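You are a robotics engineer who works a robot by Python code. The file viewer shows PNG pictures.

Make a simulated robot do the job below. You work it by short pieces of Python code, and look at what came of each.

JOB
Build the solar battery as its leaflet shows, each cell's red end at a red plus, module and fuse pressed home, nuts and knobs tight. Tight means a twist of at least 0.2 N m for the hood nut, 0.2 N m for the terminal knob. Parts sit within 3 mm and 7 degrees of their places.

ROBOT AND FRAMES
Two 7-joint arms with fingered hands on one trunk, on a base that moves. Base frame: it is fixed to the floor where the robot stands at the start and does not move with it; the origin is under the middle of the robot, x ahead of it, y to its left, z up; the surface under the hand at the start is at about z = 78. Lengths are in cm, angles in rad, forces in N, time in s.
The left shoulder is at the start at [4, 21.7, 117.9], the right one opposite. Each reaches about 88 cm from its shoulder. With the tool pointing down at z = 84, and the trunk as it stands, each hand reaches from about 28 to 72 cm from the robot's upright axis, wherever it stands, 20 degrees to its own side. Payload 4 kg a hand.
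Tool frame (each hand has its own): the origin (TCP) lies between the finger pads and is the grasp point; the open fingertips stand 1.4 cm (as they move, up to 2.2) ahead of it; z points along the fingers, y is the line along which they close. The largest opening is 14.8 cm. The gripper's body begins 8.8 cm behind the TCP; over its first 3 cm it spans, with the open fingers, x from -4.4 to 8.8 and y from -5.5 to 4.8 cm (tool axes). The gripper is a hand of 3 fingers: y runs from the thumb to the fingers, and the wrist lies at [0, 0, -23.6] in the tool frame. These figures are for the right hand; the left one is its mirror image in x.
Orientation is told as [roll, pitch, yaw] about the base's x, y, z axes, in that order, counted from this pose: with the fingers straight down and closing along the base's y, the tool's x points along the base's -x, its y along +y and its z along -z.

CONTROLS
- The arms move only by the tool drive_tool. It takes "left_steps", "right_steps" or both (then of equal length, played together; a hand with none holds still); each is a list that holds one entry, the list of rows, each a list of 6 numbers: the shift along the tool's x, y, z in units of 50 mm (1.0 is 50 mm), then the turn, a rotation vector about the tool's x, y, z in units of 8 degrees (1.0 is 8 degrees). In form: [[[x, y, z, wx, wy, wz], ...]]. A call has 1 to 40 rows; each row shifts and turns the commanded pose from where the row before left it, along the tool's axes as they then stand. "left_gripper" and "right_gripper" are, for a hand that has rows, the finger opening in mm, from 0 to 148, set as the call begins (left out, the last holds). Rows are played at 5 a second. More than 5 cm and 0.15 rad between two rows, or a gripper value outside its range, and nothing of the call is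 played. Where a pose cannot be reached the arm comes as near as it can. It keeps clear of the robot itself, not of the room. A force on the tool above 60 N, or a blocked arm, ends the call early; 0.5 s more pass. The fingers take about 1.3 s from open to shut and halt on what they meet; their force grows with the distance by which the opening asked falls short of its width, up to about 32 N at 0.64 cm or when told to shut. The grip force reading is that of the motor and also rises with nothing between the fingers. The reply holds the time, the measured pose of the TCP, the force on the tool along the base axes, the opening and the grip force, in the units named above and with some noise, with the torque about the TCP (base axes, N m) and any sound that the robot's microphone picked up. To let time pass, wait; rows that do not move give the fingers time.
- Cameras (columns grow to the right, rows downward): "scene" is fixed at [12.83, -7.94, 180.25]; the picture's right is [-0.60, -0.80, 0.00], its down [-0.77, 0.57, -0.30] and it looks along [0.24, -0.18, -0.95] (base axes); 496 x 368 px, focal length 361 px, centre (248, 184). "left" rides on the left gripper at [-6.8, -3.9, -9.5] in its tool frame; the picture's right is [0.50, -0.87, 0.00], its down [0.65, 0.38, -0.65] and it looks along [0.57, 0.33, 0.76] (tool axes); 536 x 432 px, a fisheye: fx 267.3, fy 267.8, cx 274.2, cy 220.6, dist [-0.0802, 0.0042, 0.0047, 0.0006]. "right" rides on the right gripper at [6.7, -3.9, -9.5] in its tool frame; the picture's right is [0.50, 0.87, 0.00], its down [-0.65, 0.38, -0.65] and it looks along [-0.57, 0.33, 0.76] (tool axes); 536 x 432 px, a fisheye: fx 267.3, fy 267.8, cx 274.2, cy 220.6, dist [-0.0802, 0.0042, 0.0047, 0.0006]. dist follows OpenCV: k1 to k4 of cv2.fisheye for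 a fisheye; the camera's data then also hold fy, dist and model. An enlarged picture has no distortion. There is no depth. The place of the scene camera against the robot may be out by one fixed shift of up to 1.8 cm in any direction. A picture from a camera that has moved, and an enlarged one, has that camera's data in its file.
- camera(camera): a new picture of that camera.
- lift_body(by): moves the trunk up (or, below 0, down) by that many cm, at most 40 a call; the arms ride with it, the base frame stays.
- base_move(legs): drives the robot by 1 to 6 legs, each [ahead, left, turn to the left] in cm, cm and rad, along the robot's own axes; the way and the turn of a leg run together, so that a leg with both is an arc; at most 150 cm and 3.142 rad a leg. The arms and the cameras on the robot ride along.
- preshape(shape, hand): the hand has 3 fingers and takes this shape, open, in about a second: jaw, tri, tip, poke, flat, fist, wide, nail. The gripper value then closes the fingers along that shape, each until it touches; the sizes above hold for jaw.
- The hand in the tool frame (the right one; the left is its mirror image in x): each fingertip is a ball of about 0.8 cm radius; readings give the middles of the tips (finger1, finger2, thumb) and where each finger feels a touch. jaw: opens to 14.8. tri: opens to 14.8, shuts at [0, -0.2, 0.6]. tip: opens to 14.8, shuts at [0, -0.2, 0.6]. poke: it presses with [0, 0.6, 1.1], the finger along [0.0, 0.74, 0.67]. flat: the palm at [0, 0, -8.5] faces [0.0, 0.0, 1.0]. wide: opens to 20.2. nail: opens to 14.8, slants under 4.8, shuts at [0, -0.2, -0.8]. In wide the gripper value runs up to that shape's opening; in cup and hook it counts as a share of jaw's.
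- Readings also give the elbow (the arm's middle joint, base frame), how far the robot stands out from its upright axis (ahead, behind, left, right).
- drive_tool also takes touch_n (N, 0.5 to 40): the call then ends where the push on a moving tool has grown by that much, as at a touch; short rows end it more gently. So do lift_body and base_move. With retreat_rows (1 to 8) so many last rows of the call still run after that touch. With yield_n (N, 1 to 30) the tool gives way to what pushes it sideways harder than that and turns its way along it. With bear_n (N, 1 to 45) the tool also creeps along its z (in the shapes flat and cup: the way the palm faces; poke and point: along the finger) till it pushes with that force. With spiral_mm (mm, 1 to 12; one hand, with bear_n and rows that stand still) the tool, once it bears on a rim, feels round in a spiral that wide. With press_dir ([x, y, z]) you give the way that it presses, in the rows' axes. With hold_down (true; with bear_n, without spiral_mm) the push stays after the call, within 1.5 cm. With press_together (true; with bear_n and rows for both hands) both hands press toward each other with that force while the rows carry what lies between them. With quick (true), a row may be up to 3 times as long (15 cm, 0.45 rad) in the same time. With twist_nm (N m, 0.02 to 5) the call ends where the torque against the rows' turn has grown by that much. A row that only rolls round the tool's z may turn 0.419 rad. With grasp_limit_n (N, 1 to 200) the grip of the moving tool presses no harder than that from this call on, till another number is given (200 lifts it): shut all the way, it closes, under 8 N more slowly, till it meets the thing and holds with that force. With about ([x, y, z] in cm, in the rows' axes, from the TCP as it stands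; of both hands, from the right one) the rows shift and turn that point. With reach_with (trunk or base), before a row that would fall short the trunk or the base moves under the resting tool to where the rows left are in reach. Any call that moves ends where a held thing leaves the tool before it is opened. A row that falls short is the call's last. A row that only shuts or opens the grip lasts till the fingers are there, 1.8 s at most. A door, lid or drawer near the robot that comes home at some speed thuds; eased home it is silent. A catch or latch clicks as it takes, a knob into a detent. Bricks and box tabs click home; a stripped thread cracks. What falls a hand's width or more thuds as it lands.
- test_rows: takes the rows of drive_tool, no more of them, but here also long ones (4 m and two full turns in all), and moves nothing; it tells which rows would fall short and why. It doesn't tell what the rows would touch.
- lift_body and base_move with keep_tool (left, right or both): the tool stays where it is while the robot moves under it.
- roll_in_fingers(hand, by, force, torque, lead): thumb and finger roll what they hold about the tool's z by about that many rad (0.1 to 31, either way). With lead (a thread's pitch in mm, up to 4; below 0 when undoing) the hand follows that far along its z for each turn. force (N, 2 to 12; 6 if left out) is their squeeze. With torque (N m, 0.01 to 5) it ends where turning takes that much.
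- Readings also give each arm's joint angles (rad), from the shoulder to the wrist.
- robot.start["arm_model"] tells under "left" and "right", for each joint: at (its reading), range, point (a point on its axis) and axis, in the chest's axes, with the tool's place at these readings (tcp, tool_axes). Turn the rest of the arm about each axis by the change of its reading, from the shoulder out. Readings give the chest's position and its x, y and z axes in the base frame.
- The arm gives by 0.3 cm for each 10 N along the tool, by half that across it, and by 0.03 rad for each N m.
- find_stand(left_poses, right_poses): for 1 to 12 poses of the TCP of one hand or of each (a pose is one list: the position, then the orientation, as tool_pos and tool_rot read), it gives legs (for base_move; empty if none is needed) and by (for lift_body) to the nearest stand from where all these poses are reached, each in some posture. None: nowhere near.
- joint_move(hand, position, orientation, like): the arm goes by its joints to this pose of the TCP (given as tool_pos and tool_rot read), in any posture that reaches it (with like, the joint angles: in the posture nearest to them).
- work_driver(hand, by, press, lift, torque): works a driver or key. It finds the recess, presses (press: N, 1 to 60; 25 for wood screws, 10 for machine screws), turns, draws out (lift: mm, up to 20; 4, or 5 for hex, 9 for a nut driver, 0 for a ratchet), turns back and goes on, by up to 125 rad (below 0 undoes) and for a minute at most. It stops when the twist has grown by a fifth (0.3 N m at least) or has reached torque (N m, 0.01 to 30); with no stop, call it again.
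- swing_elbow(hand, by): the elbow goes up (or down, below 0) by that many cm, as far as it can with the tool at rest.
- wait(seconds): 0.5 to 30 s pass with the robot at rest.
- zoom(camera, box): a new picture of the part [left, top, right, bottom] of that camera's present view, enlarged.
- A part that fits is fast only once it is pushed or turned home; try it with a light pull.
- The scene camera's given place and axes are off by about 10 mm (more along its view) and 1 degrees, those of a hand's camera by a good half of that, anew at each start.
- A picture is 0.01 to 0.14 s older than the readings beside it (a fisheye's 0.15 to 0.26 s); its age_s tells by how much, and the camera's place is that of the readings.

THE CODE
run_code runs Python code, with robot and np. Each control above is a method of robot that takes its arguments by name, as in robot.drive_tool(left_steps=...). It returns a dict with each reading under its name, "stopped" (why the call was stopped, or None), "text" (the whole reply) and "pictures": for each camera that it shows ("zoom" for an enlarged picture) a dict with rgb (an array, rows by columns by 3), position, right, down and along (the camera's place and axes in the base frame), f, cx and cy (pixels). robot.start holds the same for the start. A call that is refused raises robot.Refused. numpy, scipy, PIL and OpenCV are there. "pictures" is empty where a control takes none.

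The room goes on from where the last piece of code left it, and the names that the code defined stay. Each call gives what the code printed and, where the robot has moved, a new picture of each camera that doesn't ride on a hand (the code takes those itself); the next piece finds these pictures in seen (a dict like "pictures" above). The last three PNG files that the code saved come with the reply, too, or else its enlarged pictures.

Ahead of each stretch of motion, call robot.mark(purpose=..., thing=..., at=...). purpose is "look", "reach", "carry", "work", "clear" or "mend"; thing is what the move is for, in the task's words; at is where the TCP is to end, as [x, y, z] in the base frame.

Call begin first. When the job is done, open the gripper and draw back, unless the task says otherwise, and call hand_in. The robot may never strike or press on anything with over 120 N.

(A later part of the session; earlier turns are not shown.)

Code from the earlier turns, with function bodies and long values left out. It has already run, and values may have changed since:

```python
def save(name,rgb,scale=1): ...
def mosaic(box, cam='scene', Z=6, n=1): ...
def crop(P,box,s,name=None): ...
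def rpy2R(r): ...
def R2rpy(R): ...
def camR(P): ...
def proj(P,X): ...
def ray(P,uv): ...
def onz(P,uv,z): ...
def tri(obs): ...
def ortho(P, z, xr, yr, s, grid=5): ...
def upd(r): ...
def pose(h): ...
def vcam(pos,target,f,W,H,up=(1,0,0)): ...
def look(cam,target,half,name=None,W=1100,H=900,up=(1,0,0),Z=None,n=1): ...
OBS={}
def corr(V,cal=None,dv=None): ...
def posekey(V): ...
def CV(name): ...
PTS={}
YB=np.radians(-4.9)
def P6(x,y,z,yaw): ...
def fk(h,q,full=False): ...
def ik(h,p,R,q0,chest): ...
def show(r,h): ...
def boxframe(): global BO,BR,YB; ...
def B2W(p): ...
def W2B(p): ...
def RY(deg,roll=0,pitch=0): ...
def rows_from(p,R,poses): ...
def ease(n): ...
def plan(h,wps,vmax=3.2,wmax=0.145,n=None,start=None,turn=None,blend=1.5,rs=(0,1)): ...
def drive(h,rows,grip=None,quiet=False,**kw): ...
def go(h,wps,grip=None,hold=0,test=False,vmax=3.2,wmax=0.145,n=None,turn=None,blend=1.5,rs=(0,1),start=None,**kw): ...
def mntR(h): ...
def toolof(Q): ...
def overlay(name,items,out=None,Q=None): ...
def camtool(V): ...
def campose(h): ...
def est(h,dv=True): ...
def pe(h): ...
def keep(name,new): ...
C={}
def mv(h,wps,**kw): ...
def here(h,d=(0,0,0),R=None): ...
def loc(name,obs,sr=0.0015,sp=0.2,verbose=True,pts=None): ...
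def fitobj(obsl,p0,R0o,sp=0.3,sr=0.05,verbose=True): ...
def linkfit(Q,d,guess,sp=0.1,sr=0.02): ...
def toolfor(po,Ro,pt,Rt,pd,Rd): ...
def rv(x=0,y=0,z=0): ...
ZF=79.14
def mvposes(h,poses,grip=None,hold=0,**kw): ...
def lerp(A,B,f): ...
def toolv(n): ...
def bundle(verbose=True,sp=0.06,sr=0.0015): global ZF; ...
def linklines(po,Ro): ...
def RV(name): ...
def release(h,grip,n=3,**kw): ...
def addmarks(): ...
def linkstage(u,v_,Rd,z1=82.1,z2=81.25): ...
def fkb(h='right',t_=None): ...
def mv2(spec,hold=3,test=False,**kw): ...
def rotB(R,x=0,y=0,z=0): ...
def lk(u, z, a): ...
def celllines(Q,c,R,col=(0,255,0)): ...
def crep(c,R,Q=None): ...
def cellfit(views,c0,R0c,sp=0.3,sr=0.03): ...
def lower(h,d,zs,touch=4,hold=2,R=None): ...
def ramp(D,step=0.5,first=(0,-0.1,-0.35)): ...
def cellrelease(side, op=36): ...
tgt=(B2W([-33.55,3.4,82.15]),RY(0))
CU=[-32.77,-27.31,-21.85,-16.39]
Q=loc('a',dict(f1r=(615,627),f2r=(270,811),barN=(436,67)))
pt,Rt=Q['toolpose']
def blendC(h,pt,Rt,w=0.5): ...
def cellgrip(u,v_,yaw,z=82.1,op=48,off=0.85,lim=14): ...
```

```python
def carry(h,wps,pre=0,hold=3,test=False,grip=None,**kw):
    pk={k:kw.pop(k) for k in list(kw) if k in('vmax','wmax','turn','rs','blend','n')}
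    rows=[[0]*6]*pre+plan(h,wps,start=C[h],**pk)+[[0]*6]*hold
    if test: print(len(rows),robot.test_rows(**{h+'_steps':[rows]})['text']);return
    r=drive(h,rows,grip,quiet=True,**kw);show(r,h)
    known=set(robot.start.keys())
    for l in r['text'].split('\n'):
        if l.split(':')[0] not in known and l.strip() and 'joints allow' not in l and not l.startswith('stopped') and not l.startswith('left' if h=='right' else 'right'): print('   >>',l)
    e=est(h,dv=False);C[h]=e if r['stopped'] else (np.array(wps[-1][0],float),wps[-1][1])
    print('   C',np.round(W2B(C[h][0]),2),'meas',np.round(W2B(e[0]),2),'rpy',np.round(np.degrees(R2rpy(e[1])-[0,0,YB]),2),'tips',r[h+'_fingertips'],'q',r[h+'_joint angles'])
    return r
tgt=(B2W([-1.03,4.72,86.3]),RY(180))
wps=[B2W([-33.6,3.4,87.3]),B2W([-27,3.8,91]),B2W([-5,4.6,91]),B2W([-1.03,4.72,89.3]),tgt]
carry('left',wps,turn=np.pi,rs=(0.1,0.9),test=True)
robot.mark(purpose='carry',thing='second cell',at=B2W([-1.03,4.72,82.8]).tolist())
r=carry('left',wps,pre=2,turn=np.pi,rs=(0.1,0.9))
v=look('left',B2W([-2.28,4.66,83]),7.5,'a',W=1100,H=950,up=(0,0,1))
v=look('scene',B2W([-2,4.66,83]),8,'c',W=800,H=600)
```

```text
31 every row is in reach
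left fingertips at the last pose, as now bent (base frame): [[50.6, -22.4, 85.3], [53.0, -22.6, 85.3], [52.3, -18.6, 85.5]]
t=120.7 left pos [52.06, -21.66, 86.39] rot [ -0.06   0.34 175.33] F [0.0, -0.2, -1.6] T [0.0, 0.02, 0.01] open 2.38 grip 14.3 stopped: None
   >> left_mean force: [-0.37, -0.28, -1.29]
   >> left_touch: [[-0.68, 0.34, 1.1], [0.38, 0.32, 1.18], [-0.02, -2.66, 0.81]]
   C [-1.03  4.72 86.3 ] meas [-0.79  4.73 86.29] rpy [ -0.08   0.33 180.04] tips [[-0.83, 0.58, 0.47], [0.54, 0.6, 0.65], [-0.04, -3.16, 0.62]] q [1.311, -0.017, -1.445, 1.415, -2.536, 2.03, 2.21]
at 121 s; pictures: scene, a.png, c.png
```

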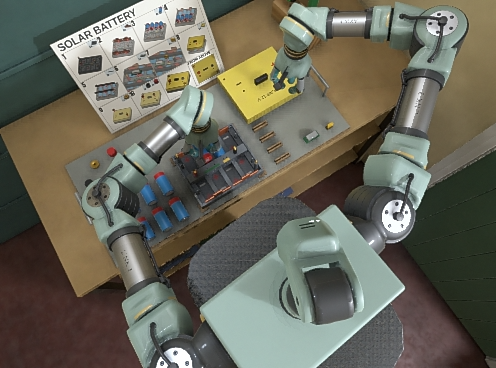

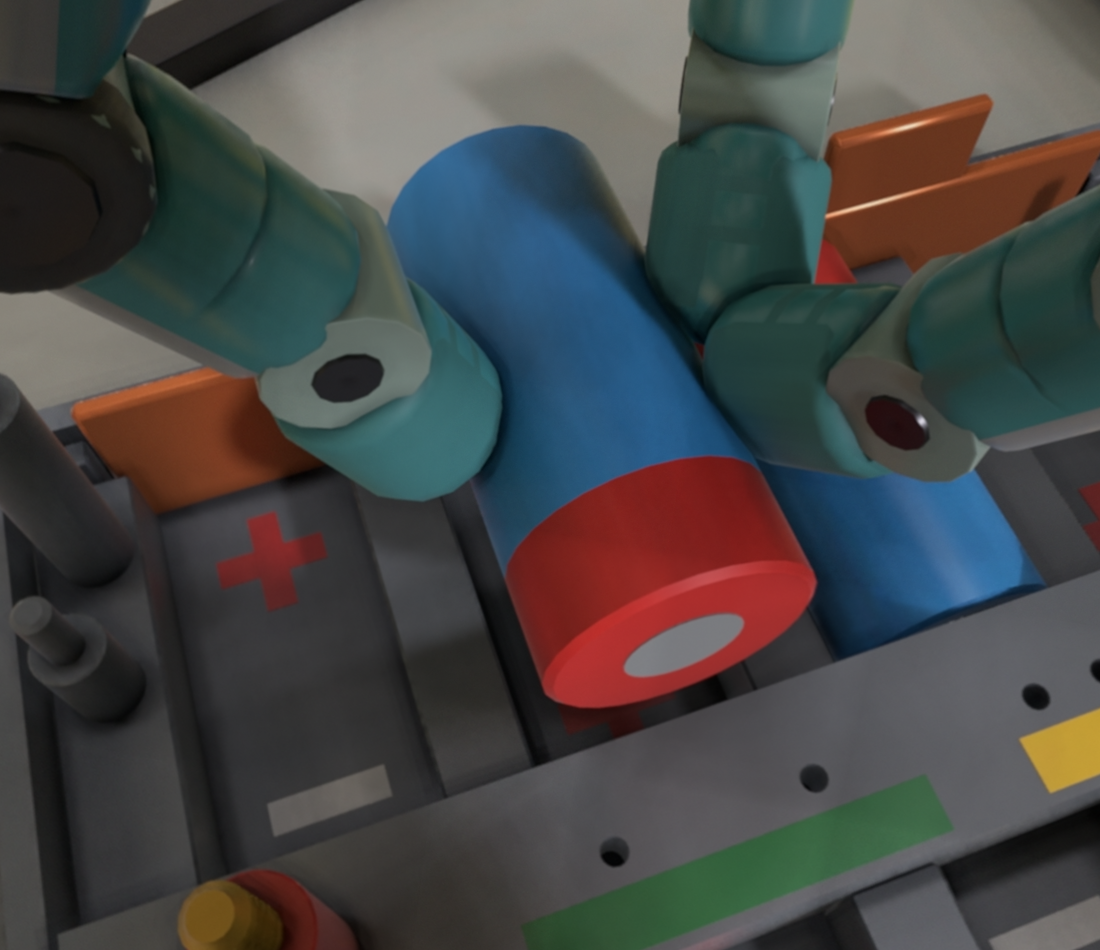

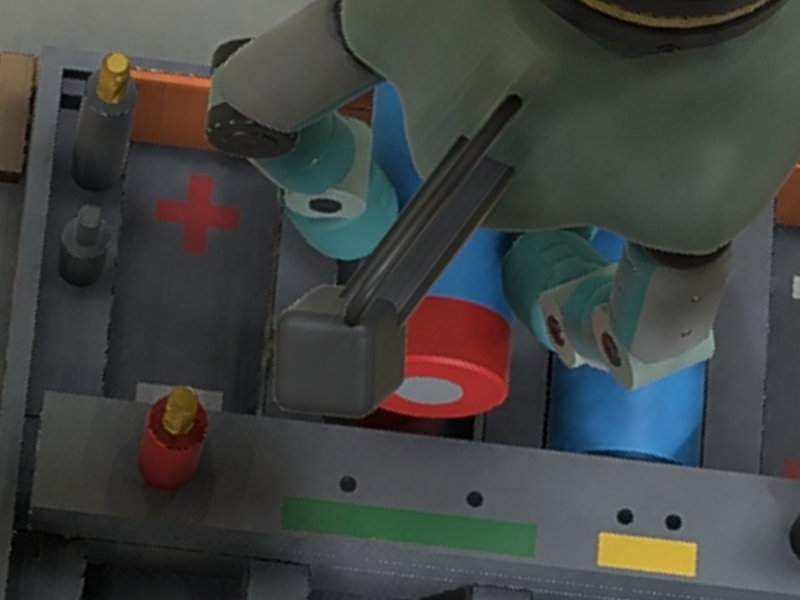

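```python
keep('a','l5')
o=dict(F1p=(272,561),F1m=(330,800),h1=(614,852),h2=(814,778),f1=(1035,696),pFL=(31,616),red=(209,918));OBS['l5']=o
Q=loc('l5',o);pt,Rt=Q['toolpose'];S=CV('c')
DL=dict(discM=(684,645),sil=[(600,170),(635,235),(770,490),(800,555),(490,520),(530,640)],rimP=[(520,126),(440,147),(395,200)])
c,R=cellfit([(Q,DL),(S,dict(discM=(426,390),sil=[(511,330)]))],B2W([-2.3,4.6,84.6]),BR);crep(c,R,Q)
```

```text
loc l5 d [ 0.017 -0.095  0.121] [ 0.019  0.011 -0.009] res {'F1p': [-0.2, -0.2], 'F1m': [0.5, 0.4], 'h1': [-0.2, -0.1], 'h2': [-0.0, 0.6], 'f1': [0.3, 0.7], 'pFL': [-1.5, 0.4], 'red': [1.6, -3.2]} 
  tool box [-0.68  4.71 86.37] rpy [ -0.12   0.31 180.01]
cell res [-0.01 -0.    0.02 -0.02 -0.06 -0.02  0.01 -0.02  0.   -0.    0.   -0.01  0.04 -0.  ]
cell at [-2.22  4.78 84.65] yaw 0.19 pitch(far end up) 0.17 in tool [ 0.06 -1.54  1.72]
at 121 s; pictures: none, as the robot has not moved
```

```python
C['left']=(pt,Rt)
r=lower('left',(-0.05,-0.07),ramp(3.72))
v=look('left',B2W([-2.28,4.66,82]),7.5,'a',W=800,H=650,up=(0,0,1))
```

```text
t=124.1 left pos [51.88, -21.47, 82.57] rot [ -0.11   0.23 175.33] F [0.2, 0.0, -0.6] T [-0.01, -0.05, 0.0] open 2.38 grip 14.1 stopped: stopped in row 13 (left hand): the force on the tool changed by as much as was asked; the commanded pose now lies on the row's line, as far along as the tool got
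   >> left_mean force: [-0.41, -0.23, 1.48]
   >> left_touch: [[-0.67, 0.29, 1.15], [0.42, 0.3, 1.19], [0.01, -2.7, 0.81]]
   >> right_mean force: [0.29, 0.0, 0.08]
   C [-0.98  4.71 82.52] meas [-0.98  4.71 82.52] rpy [ -0.19   0.2  180.05] tips [[-0.83, 0.58, 0.47], [0.54, 0.6, 0.65], [-0.04, -3.16, 0.62]]
at 124 s; pictures: scene, a.png
```

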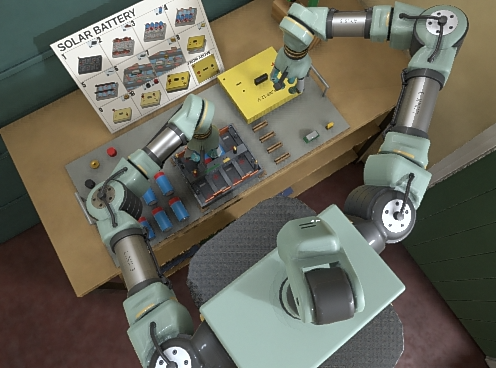

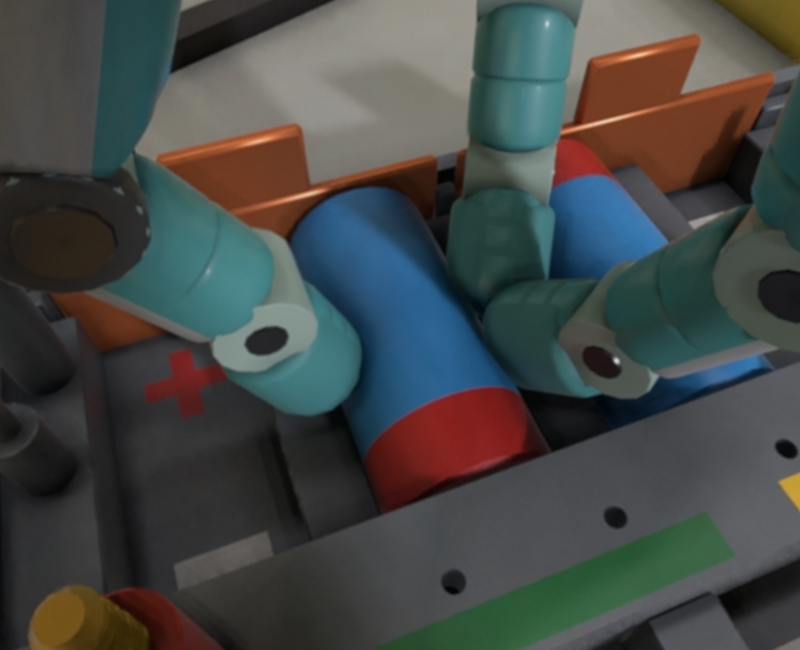

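```python
robot.mark(purpose='clear',thing='second cell',at=B2W([-1.4,4.7,89]).tolist())
cellrelease(-1,33)
tgt=(B2W([-16.39+1.4,3.38-1.6,84.0]),RY(180))
robot.mark(purpose='reach',thing='third cell',at=(tgt[0]-[0,0,2]).tolist())
b=W2B(C['left'][0])
r=mv('left',[B2W([b[0],b[1],87]),B2W([-4,4,89.5]),B2W([-13,2,89.5]),B2W([-14.99,1.78,87.5]),tgt],vmax=3.0,hold=3)
v=look('left',B2W([-16,2,81.5]),8,'a',W=1000,H=850,up=(0,0,1))
```

```text
t=125.8 left pos [52.13, -21.08, 82.85] rot [ -0.11   0.23 175.33] F [1.3, 1.3, 0.0] T [0.01, -0.01, -0.02] open 3.5 grip 0.0 stopped: None
   >> left_touch: [-, -, [-0.04, -2.06, 0.94]]
   C [-1.43  4.71 82.82] meas [-1.46  4.85 82.8 ] rpy [ -0.16   0.23 180.06] tips [[-2.08, 1.17, 0.54], [2.09, 1.28, 0.65], [0.0, -2.73, 0.6]]
t=128.7 left pos [50.23, -7.23, 83.95] rot [ -0.11   0.23 175.33] F [0.5, -0.2, 0.3] T [-0.01, -0.01, 0.03] open 3.46 grip 0.1 stopped: None
   >> left_mean force: [0.19, 0.23, 0.07]
   >> right_mean force: [-0.03, 0.12, 0.04]
   C [-14.99   1.78  84.  ] meas [-15.05   1.67  84.02] rpy [ -0.17   0.2  180.  ] tips [[-2.17, 1.19, 0.61], [2.09, 1.28, 0.65], [0.05, -2.53, 0.59]]
at 129 s; pictures: scene, a.png
```

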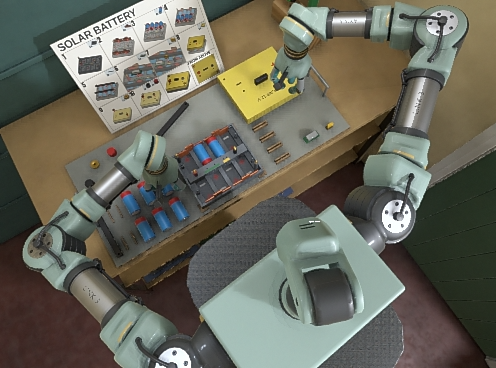

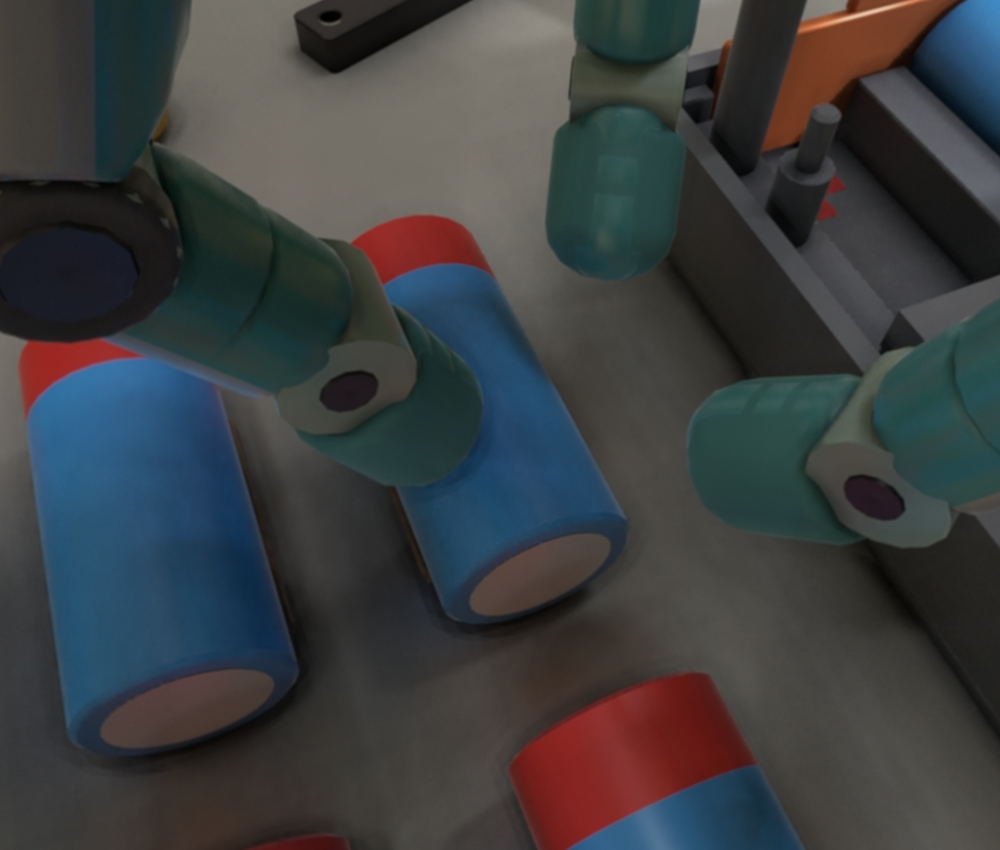

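```python
Q=loc('a',dict(f4g=(540,574),f3g=(188,708),pFL=(825,113),bar2L=(330,17)));pt,Rt=Q['toolpose']
blendC('left',pt,Rt)
def cellgrip(u,v_,yaw,z=82.1,op=48,off=0.85,lim=14,n=8):
    side=1 if yaw==0 else -1
    r=carry('left',[(B2W([u-side*off,v_,z]),RY(yaw))],pre=1,hold=0,vmax=0.6,touch_n=4,grip=op)
    if not r['stopped']: r=release('left',0,n=n,grasp_limit_n=lim)
    return r
r=cellgrip(-16.39,1.78,180,z=82.0,op=56,off=1.4,lim=22)
v=look('left',B2W([-16,2,81.5]),7,'a',W=900,H=750,up=(0,0,1))
```

```text
loc a d [ 0.119 -0.264  0.108] [ 0.005 -0.018 -0.003] res {'f4g': [-0.7, -0.5], 'f3g': [0.3, -0.5], 'pFL': [1.1, 0.5], 'bar2L': [-0.9, 0.2]} 
  tool box [-14.78   1.75  84.17] rpy [ -0.23   0.2  179.94]
   chain now [-14.89   1.77  84.08]
t=130.9 left pos [50.23, -7.17, 82.25] rot [  0.17  -0.17 175.21] F [-1.1, 1.0, 0.4] T [0.02, -0.02, 0.01] open 5.66 grip 0.1 stopped: None
   C [-14.99   1.78  82.  ] meas [-15.11   1.72  82.13] rpy [  0.18  -0.2  180.02] tips [[-3.09, 1.78, 0.52], [3.06, 1.79, 0.63], [0.0, -3.58, 0.55]] q [1.244, 0.379, -1.504, 1.77, -2.494, 1.909, 2.25]
t=134.0 left pos [50.23, -7.21, 82.28] rot [  0.17  -0.17 175.21] F [0.1, -1.9, 0.8] T [-0.04, -0.01, -0.01] open 2.63 grip 21.9 stopped: None
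   >> left_mean force: [0.12, -0.62, 0.34]
   >> left_touch: [-, -, [0.06, -2.88, 0.69]]
   >> right_mean force: [0.0, -0.07, 0.04]
   C [-14.99   1.78  82.  ] meas [-15.07   1.73  82.16] rpy [  0.21  -0.19 180.  ] tips [[-0.61, 0.53, 0.51], [0.4, 0.49, 0.59], [0.02, -3.27, 0.56]]
at 134 s; pictures: scene, a.png
```

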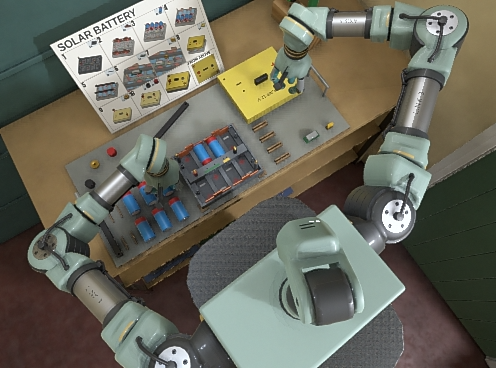

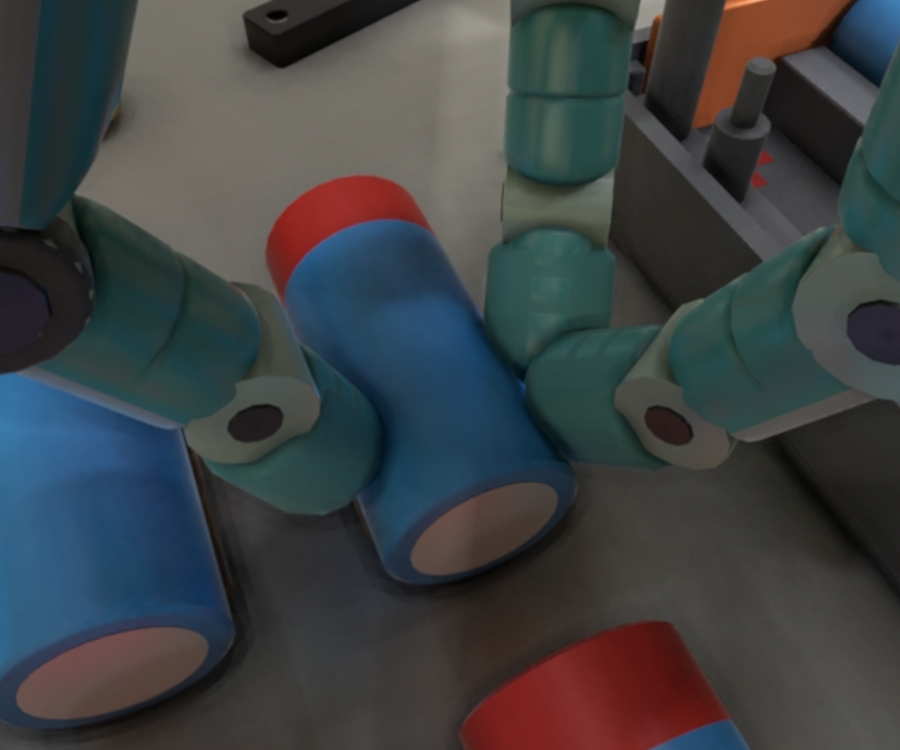

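```python
tgt=(B2W([-5.1,3.1,86.2]),RY(180))
robot.mark(purpose='carry',thing='third cell',at=B2W([-5.3,3.1,82.7]).tolist())
r=carry('left',[B2W([-14.99,1.8,88]),B2W([-12.5,2.5,91]),B2W([-6,3.1,91]),B2W([-5.1,3.1,89.5]),tgt],vmax=2.4,blend=1.2)
v=look('left',B2W([-6.84,4.2,83]),7.5,'a',W=1100,H=950,up=(0,0,1))
v=look('scene',B2W([-5,4.66,83]),8,'c',W=800,H=600)
```

```text
t=137.3 left pos [50.91, -17.18, 86.06] rot [  0.17  -0.17 175.21] F [-0.8, 0.9, 0.1] T [0.01, -0.02, 0.02] open 1.16 grip 0.4 stopped: stopped in row 15 (left hand): the held thing left the tool; the commanded pose is now the measured one
   >> left_mean force: [-0.12, -0.17, -0.44]
   C [-5.14  3.15 86.13] meas [-5.14  3.15 86.13] rpy [  0.17  -0.25 179.96] tips [[-0.55, 0.02, 0.71], [0.73, 0.11, 0.63], [-0.07, -2.32, 0.62]] q [1.333, 0.117, -1.496, 1.583, -2.454, 1.974, 2.288]
at 138 s; pictures: scene, a.png, c.png
```

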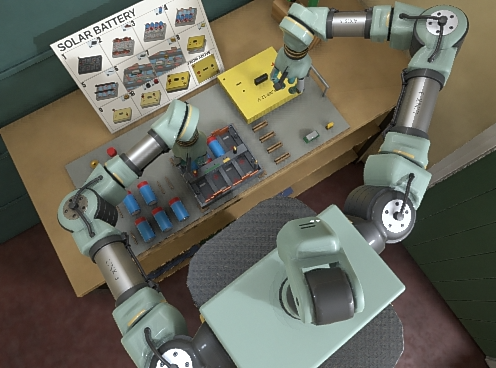

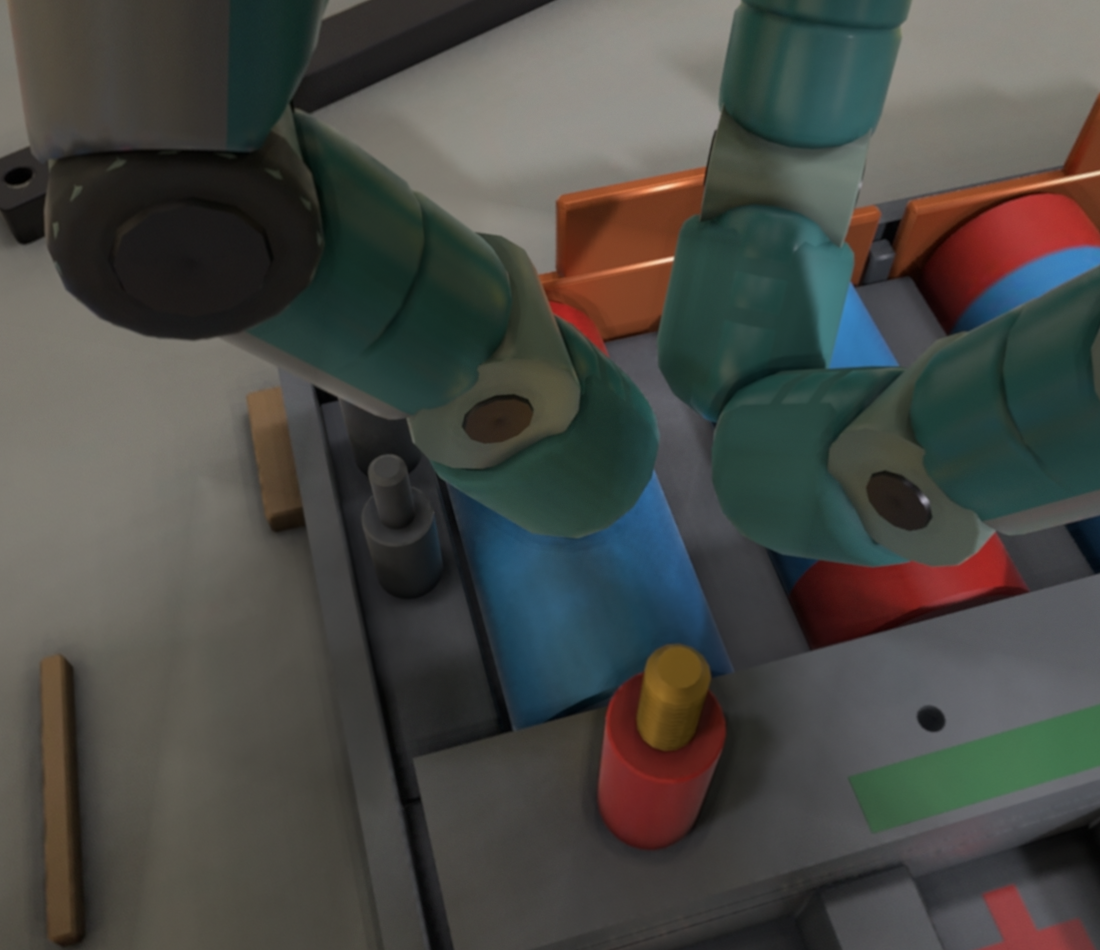

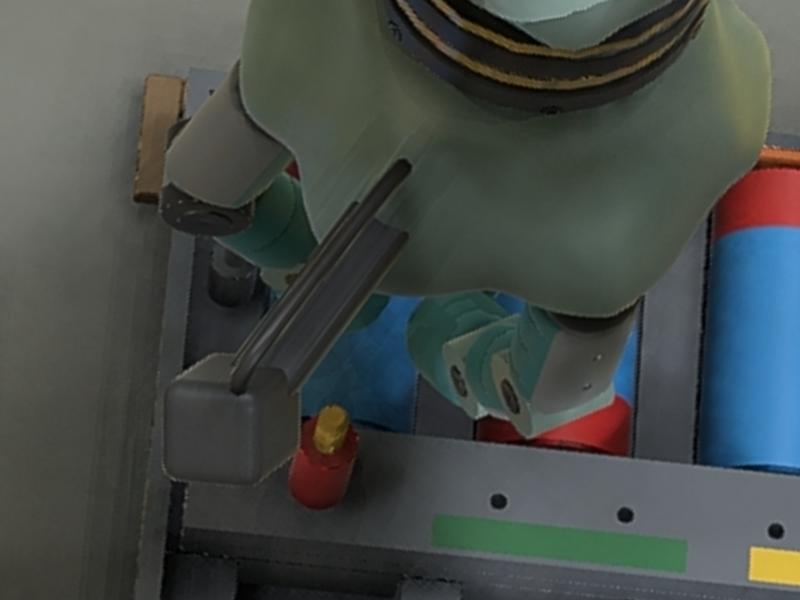

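```python
tgt=(B2W([-21.85+1.4,3.38+1.6,84.0]),RY(180))
robot.mark(purpose='reach',thing='fourth cell',at=(tgt[0]-[0,0,2.3]).tolist())
r=carry('left',[B2W([-5.3,3.2,88.8]),B2W([-9,3.6,89.6]),B2W([-18,4.8,89]),B2W([-20.45,4.98,86.8]),tgt],vmax=3.0,grip=56)
v=look('left',B2W([-21,4,81.5]),8,'a',W=1000,H=850,up=(0,0,1))
v=look('scene',B2W([-3,4.66,82]),8.5,'c',W=1100,H=750)
S=CV('c');overlay('c',sum([celllines(S,B2W([u,4.7,ZF+1.57]),BR) for u in(-6.84,-2.28,2.28)],[]),'c',S)
```

```text
t=140.7 left pos [53.96, -1.96, 84.06] rot [  0.17  -0.17 175.21] F [-0.3, -0.1, 0.4] T [-0.01, 0.02, -0.04] open 5.57 grip 0.2 stopped: None
   >> left_mean force: [0.11, 0.03, -0.12]
   C [-20.45   4.98  84.  ] meas [-20.67   5.03  84.04] rpy [  0.17  -0.16 180.  ] tips [[-3.2, 1.79, 0.62], [3.07, 1.85, 0.66], [-0.01, -3.58, 0.59]] q [1.306, 0.48, -1.496, 1.7, -2.41, 1.878, 2.1]
at 141 s; pictures: scene, a.png, c.png
```

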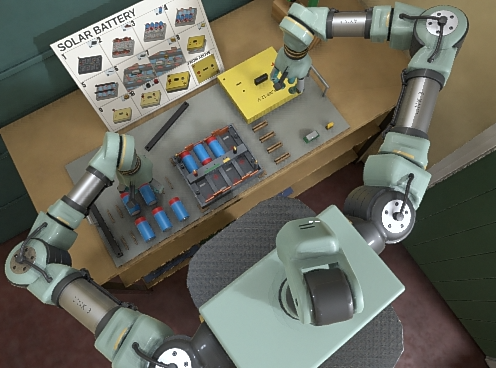

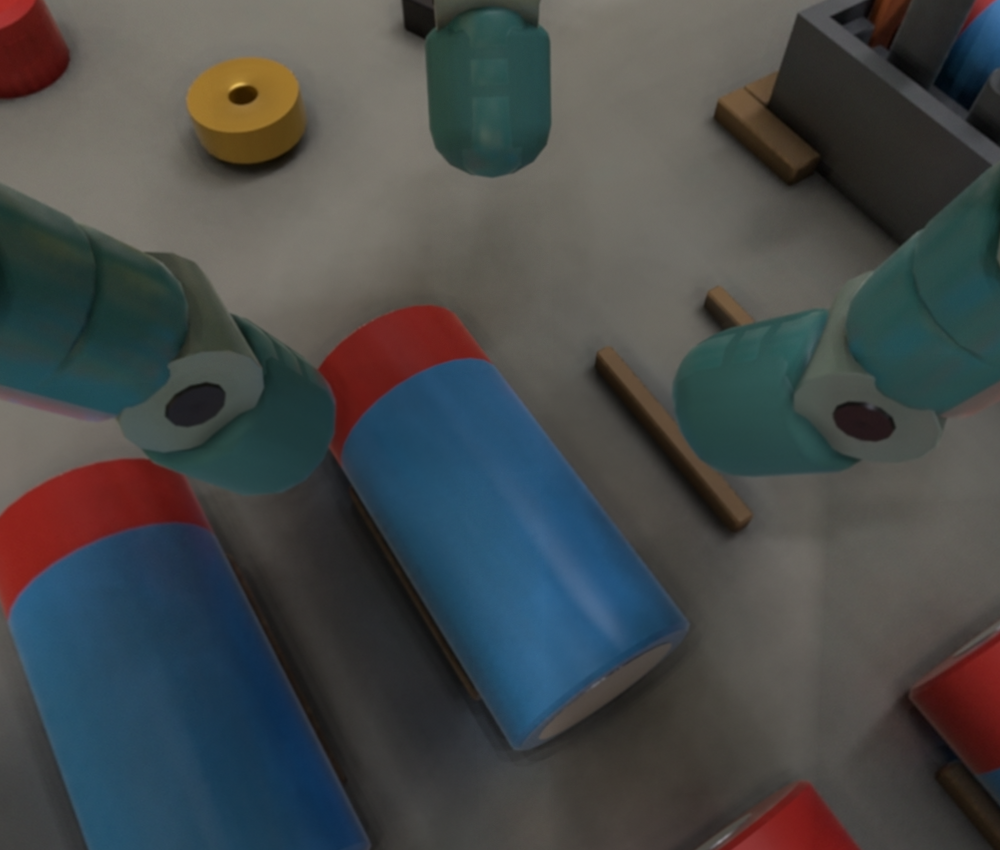

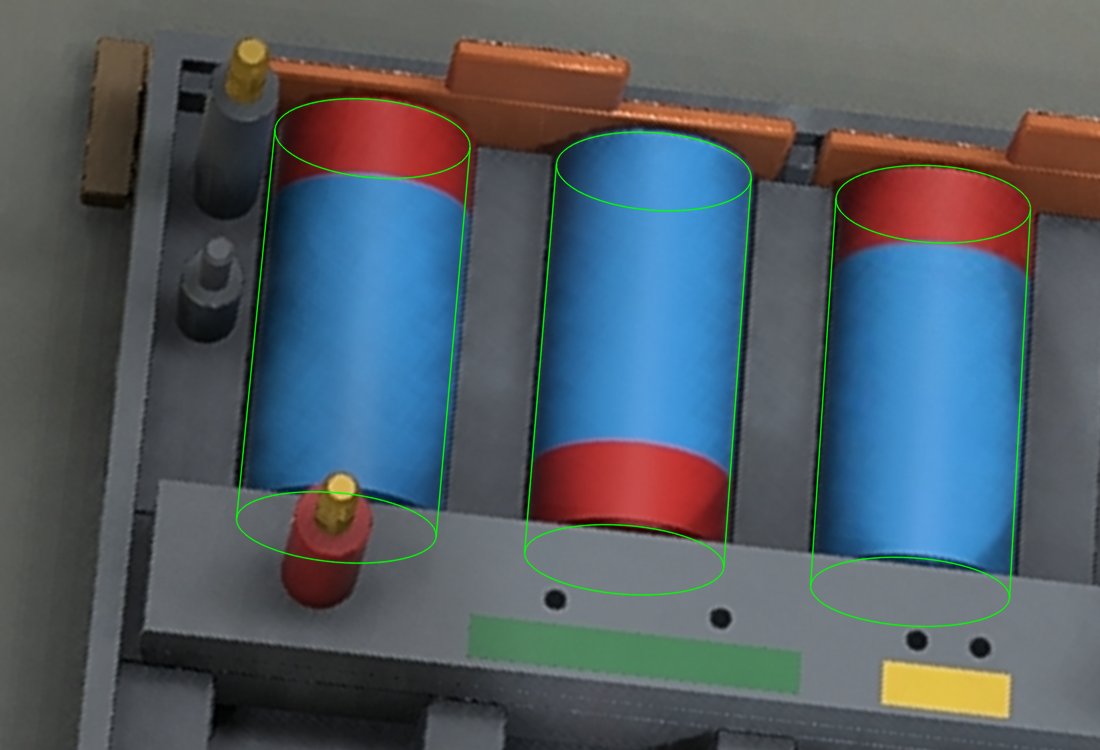

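```python
keep('a','l6')
Q=loc('l6',dict(f3g=(605,691),nutA=(243,93),cFL=(799,11)));pt,Rt=Q['toolpose']
blendC('left',pt,Rt)
r=cellgrip(-21.85,4.95,180,z=81.5,op=None,off=1.4,lim=16)
```

```text
loc l6 d [ 0.039 -0.367  0.085] [ 0.006 -0.004 -0.003] res {'f3g': [0.2, -1.6], 'nutA': [-1.5, 0.3], 'cFL': [1.3, 0.7]} 
  tool box [-20.33   5.08  84.12] rpy [  0.16  -0.14 180.04]
   chain now [-20.39   5.03  84.06]
t=142.8 left pos [53.93, -1.92, 81.52] rot [  0.17  -0.17 175.21] F [0.2, 0.5, 0.0] T [0.0, 0.0, 0.0] open 5.59 grip 0.1 stopped: None
   >> left_touch: [-, -, [0.04, -2.94, 0.62]]
   C [-20.45   4.95  81.5 ] meas [-20.66   4.94  81.41] rpy [  0.19  -0.18 180.  ] tips [[-3.2, 1.79, 0.62], [3.07, 1.85, 0.66], [-0.01, -3.58, 0.59]] q [1.258, 0.471, -1.506, 1.674, -2.435, 1.836, 2.103]
t=146.0 left pos [53.96, -1.91, 81.53] rot [ -0.23   0.   175.27] F [-0.6, 0.4, 1.3] T [-0.01, 0.03, -0.06] open 3.32 grip 15.8 stopped: None
   >> left_mean force: [-0.41, 0.02, 0.31]
   >> left_touch: [-, -, [0.04, -2.99, 0.61]]
   >> right_mean force: [0.07, 0.01, 0.17]
   C [-20.45   4.95  81.5 ] meas [-20.68   5.03  81.49] rpy [ -0.25  -0.01 179.98] tips [[-0.53, 0.68, 0.26], [0.7, 0.81, 0.35], [0.0, -3.41, 0.51]]
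at 146 s; pictures: scene
```

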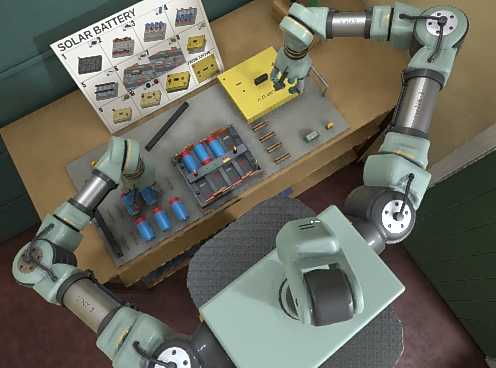

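```python
tgt=(B2W([5.44,3.13,85.8]),RY(0))
robot.mark(purpose='carry',thing='fourth cell',at=B2W([5.44,3.13,82.3]).tolist())
r=carry('left',[B2W([-20.45,4.95,87]),B2W([-15,4.5,90.6]),B2W([2,3.3,90.6]),B2W([5.44,3.13,89.3]),tgt],turn=-np.pi,rs=(0.1,0.88))
v=look('left',B2W([6.84,4.2,83]),7.5,'a',W=1100,H=950,up=(0,0,1))
v=look('scene',B2W([5,4.66,83]),8,'c',W=800,H=600)
```

```text
t=153.0 left pos [50.06, -27.68, 85.73] rot [ 0.06 -0.17 -4.3 ] F [-0.2, 0.0, -1.4] T [0.02, 0.02, 0.01] open 3.29 grip 16.3 stopped: None
   >> left_mean force: [0.03, -0.21, -1.24]
   >> left_touch: [-, -, [-0.04, -2.81, 0.64]]
   C [ 5.44  3.13 85.8 ] meas [ 5.42  3.29 85.74] rpy [ 0.03 -0.14  0.4 ] tips [[-0.41, 0.74, 0.25], [0.7, 0.81, 0.35], [0.02, -3.29, 0.52]] q [1.573, -0.201, -1.861, 1.283, -1.941, 1.534, -0.628]
at 153 s; pictures: scene, a.png, c.png
```

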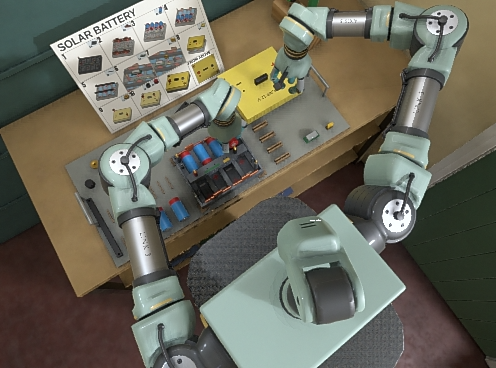

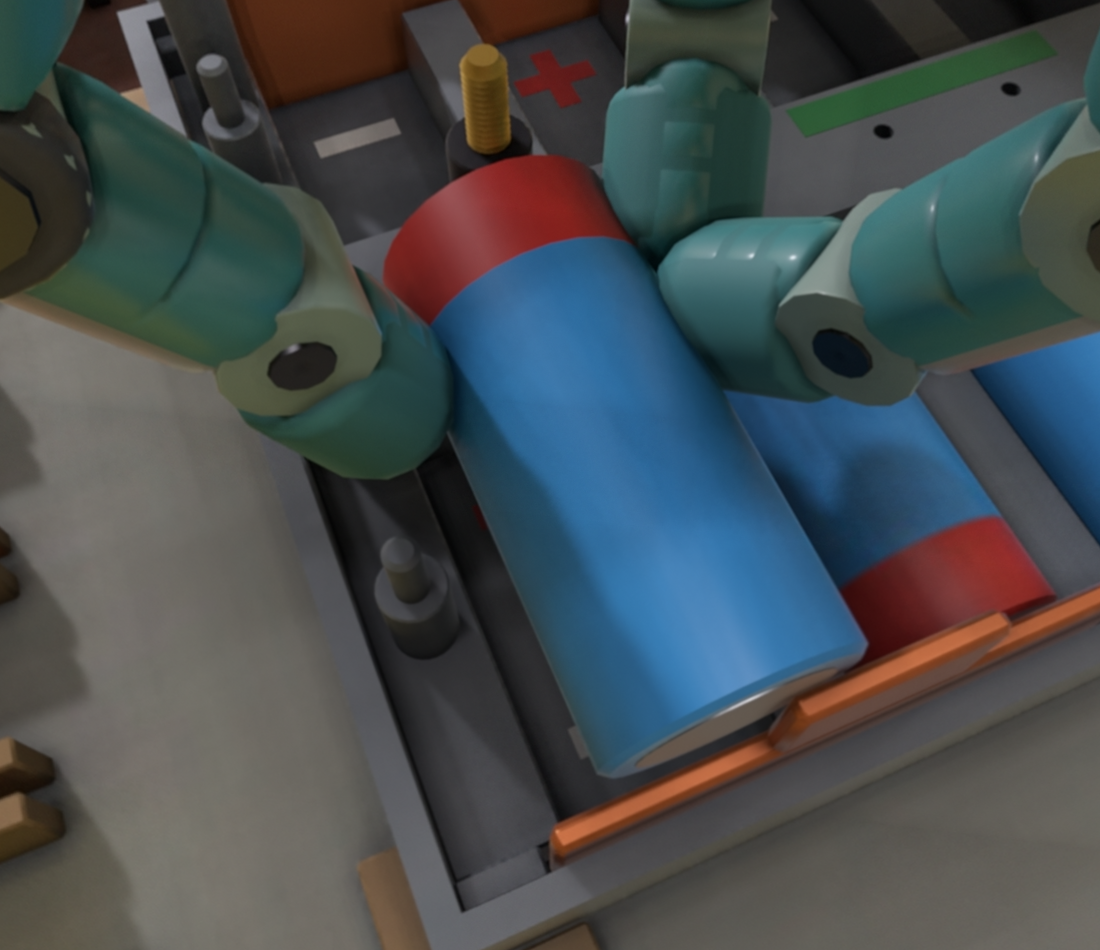

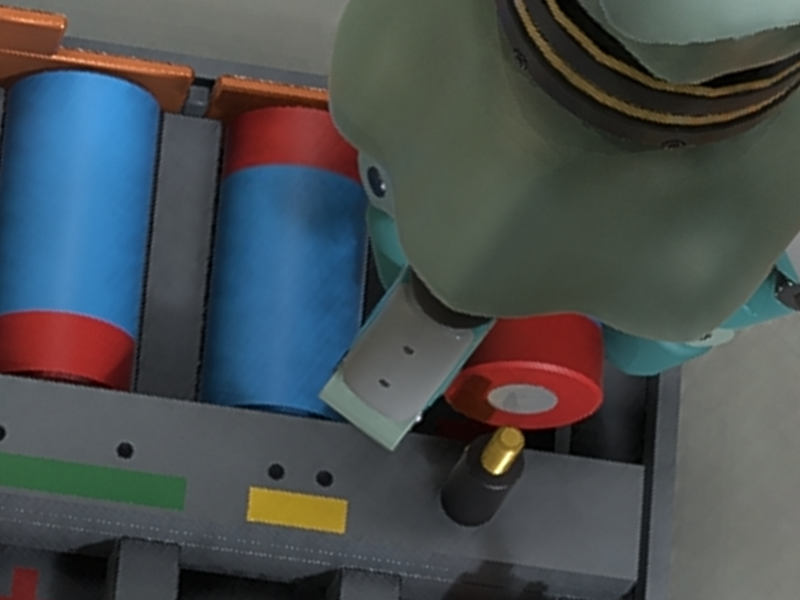

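```python
keep('a','l7')
o=dict(blk=(484,55),pNR=(213,64),pFR=(399,550),N4m=(358,138),N3p=(556,79),h1=(1010,89),h2=(883,131),iFR=(464,911));OBS['l7']=o
Q=loc('l7',o);pt,Rt=Q['toolpose'];S=CV('c')
DL=dict(discP=(735,717),sil=[(470,480),(530,610),(585,735),(740,420),(800,525),(850,612)],rimM=[(540,155),(450,183),(395,240)])
c,R=cellfit([(Q,DL),(S,dict(discM=(522,399),sil=[(603,350)]))],B2W([6.8,4.7,84.6]),BR,sr=0.08);crep(c,R,Q)
```

```text
loc l7 d [-0.038  0.255  0.014] [ 0.047 -0.012 -0.016] res {'blk': [-0.1, 1.9], 'pNR': [-0.4, 0.1], 'pFR': [1.8, -0.2], 'N4m': [0.1, 0.4], 'N3p': [-0.7, 0.4], 'h1': [0.9, -0.2], 'h2': [0.6, -1.2], 'iFR': [-2.5, -1.3]} 
  tool box [ 5.2   3.23 85.76] rpy [ 0.05 -0.12  0.34]
cell res [-0.   -0.02 -0.    0.02  0.   -0.    0.01 -0.05  0.01  0.01 -0.01  0.02 -0.   -0.03]
cell at [ 6.62  4.81 84.57] yaw 1.01 pitch(far end up) -3.76 in tool [-1.57 -1.43  1.2 ]
at 153 s; pictures: none, as the robot has not moved
```

```python
C['left']=(pt,Rt)
r=lower('left',(0.2,-0.02),ramp(3.45),R=rotB(Rt,z=-0.8),touch=4)
v=look('left',B2W([6.84,4.2,82]),7.5,'a',W=900,H=750,up=(0,0,1))
```

```text
t=155.8 left pos [49.92, -27.87, 82.77] rot [ 0.17  0.   -5.67] F [2.0, 0.0, -0.6] T [0.05, 0.0, -0.04] open 3.22 grip 16.2 stopped: stopped in row 11 (left hand): the force on the tool changed by as much as was asked; the commanded pose now lies on the row's line, as far along as the tool got
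   >> left_touch: [-, -, [0.0, -2.76, 0.56]]
   C [ 5.55  3.21 82.65] meas [ 5.55  3.21 82.65] rpy [ 0.12 -0.01 -0.89] tips [[-0.55, 0.66, 0.26], [0.64, 0.85, 0.35], [-0.05, -3.27, 0.58]]
at 156 s; pictures: scene, a.png
```

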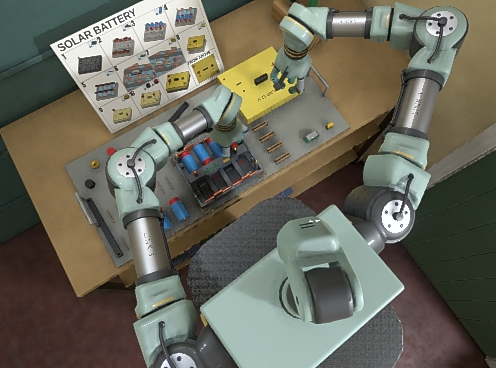

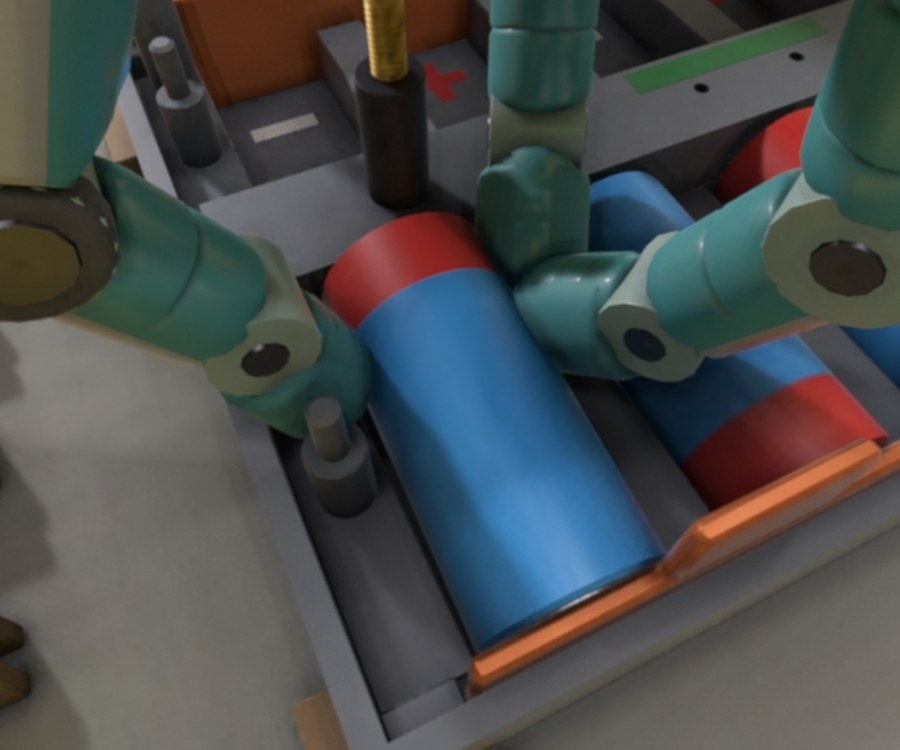

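```python
robot.mark(purpose='clear',thing='fourth cell',at=B2W([5.8,3.3,89]).tolist())
poses=[here('left',d_) for d_ in((0.1,0.1,0),(0.3,0.15,0.1),(0.35,0.15,0.6),(0.35,0.15,1.6))]
r=mvposes('left',poses,grip=39)
b=W2B(C['left'][0])
tgt=(B2W([-27.31-1.4,3.38+1.55,84.0]),RY(0))
robot.mark(purpose='reach',thing='fifth cell',at=(tgt[0]-[0,0,2.5]).tolist())
r=carry('left',[B2W([b[0],b[1],88]),B2W([1,3.6,89.6]),B2W([-25,4.8,89]),B2W([-28.71,4.93,86.8]),tgt],vmax=3.4,grip=56)
v=look('left',B2W([-27.5,3,81.5]),8,'a',W=900,H=750,up=(0,0,1))
v=look('scene',B2W([2,4.66,82]),10,'c',W=1000,H=600)
S=CV('c');overlay('c',sum([celllines(S,B2W([u,4.7,ZF+1.57]),BR) for u in(6.84,)],[]),'c',S)
```

```text
t=157.2 left pos [49.88, -28.19, 84.48] rot [ 0.06 -0.11 -5.67] F [-0.7, 0.4, -0.1] T [-0.01, -0.02, 0.03] open 3.99 grip 0.0 stopped: None
   C [ 5.9   3.36 84.25] meas [ 5.77  3.25 84.45] rpy [ 0.01 -0.06 -0.91] tips [[-2.27, 1.4, 0.52], [2.4, 1.39, 0.55], [0.07, -2.8, 0.59]]
t=161.1 left pos [54.43, 6.42, 84.13] rot [-0.23 -0.17 -4.64] F [0.0, 0.9, 0.2] T [-0.04, 0.03, -0.03] open 5.59 grip 0.0 stopped: None
   >> left_mean force: [0.06, -0.26, 0.36]
   C [-28.71   4.93  84.  ] meas [-28.95   4.79  84.17] rpy [-0.24 -0.16  0.14] tips [[-3.07, 1.82, 0.57], [3.08, 1.78, 0.6], [-0.07, -3.6, 0.6]] q [1.639, 0.628, -1.984, 1.747, -1.986, 1.405, -0.944]
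at 161 s; pictures: scene, a.png, c.png
```

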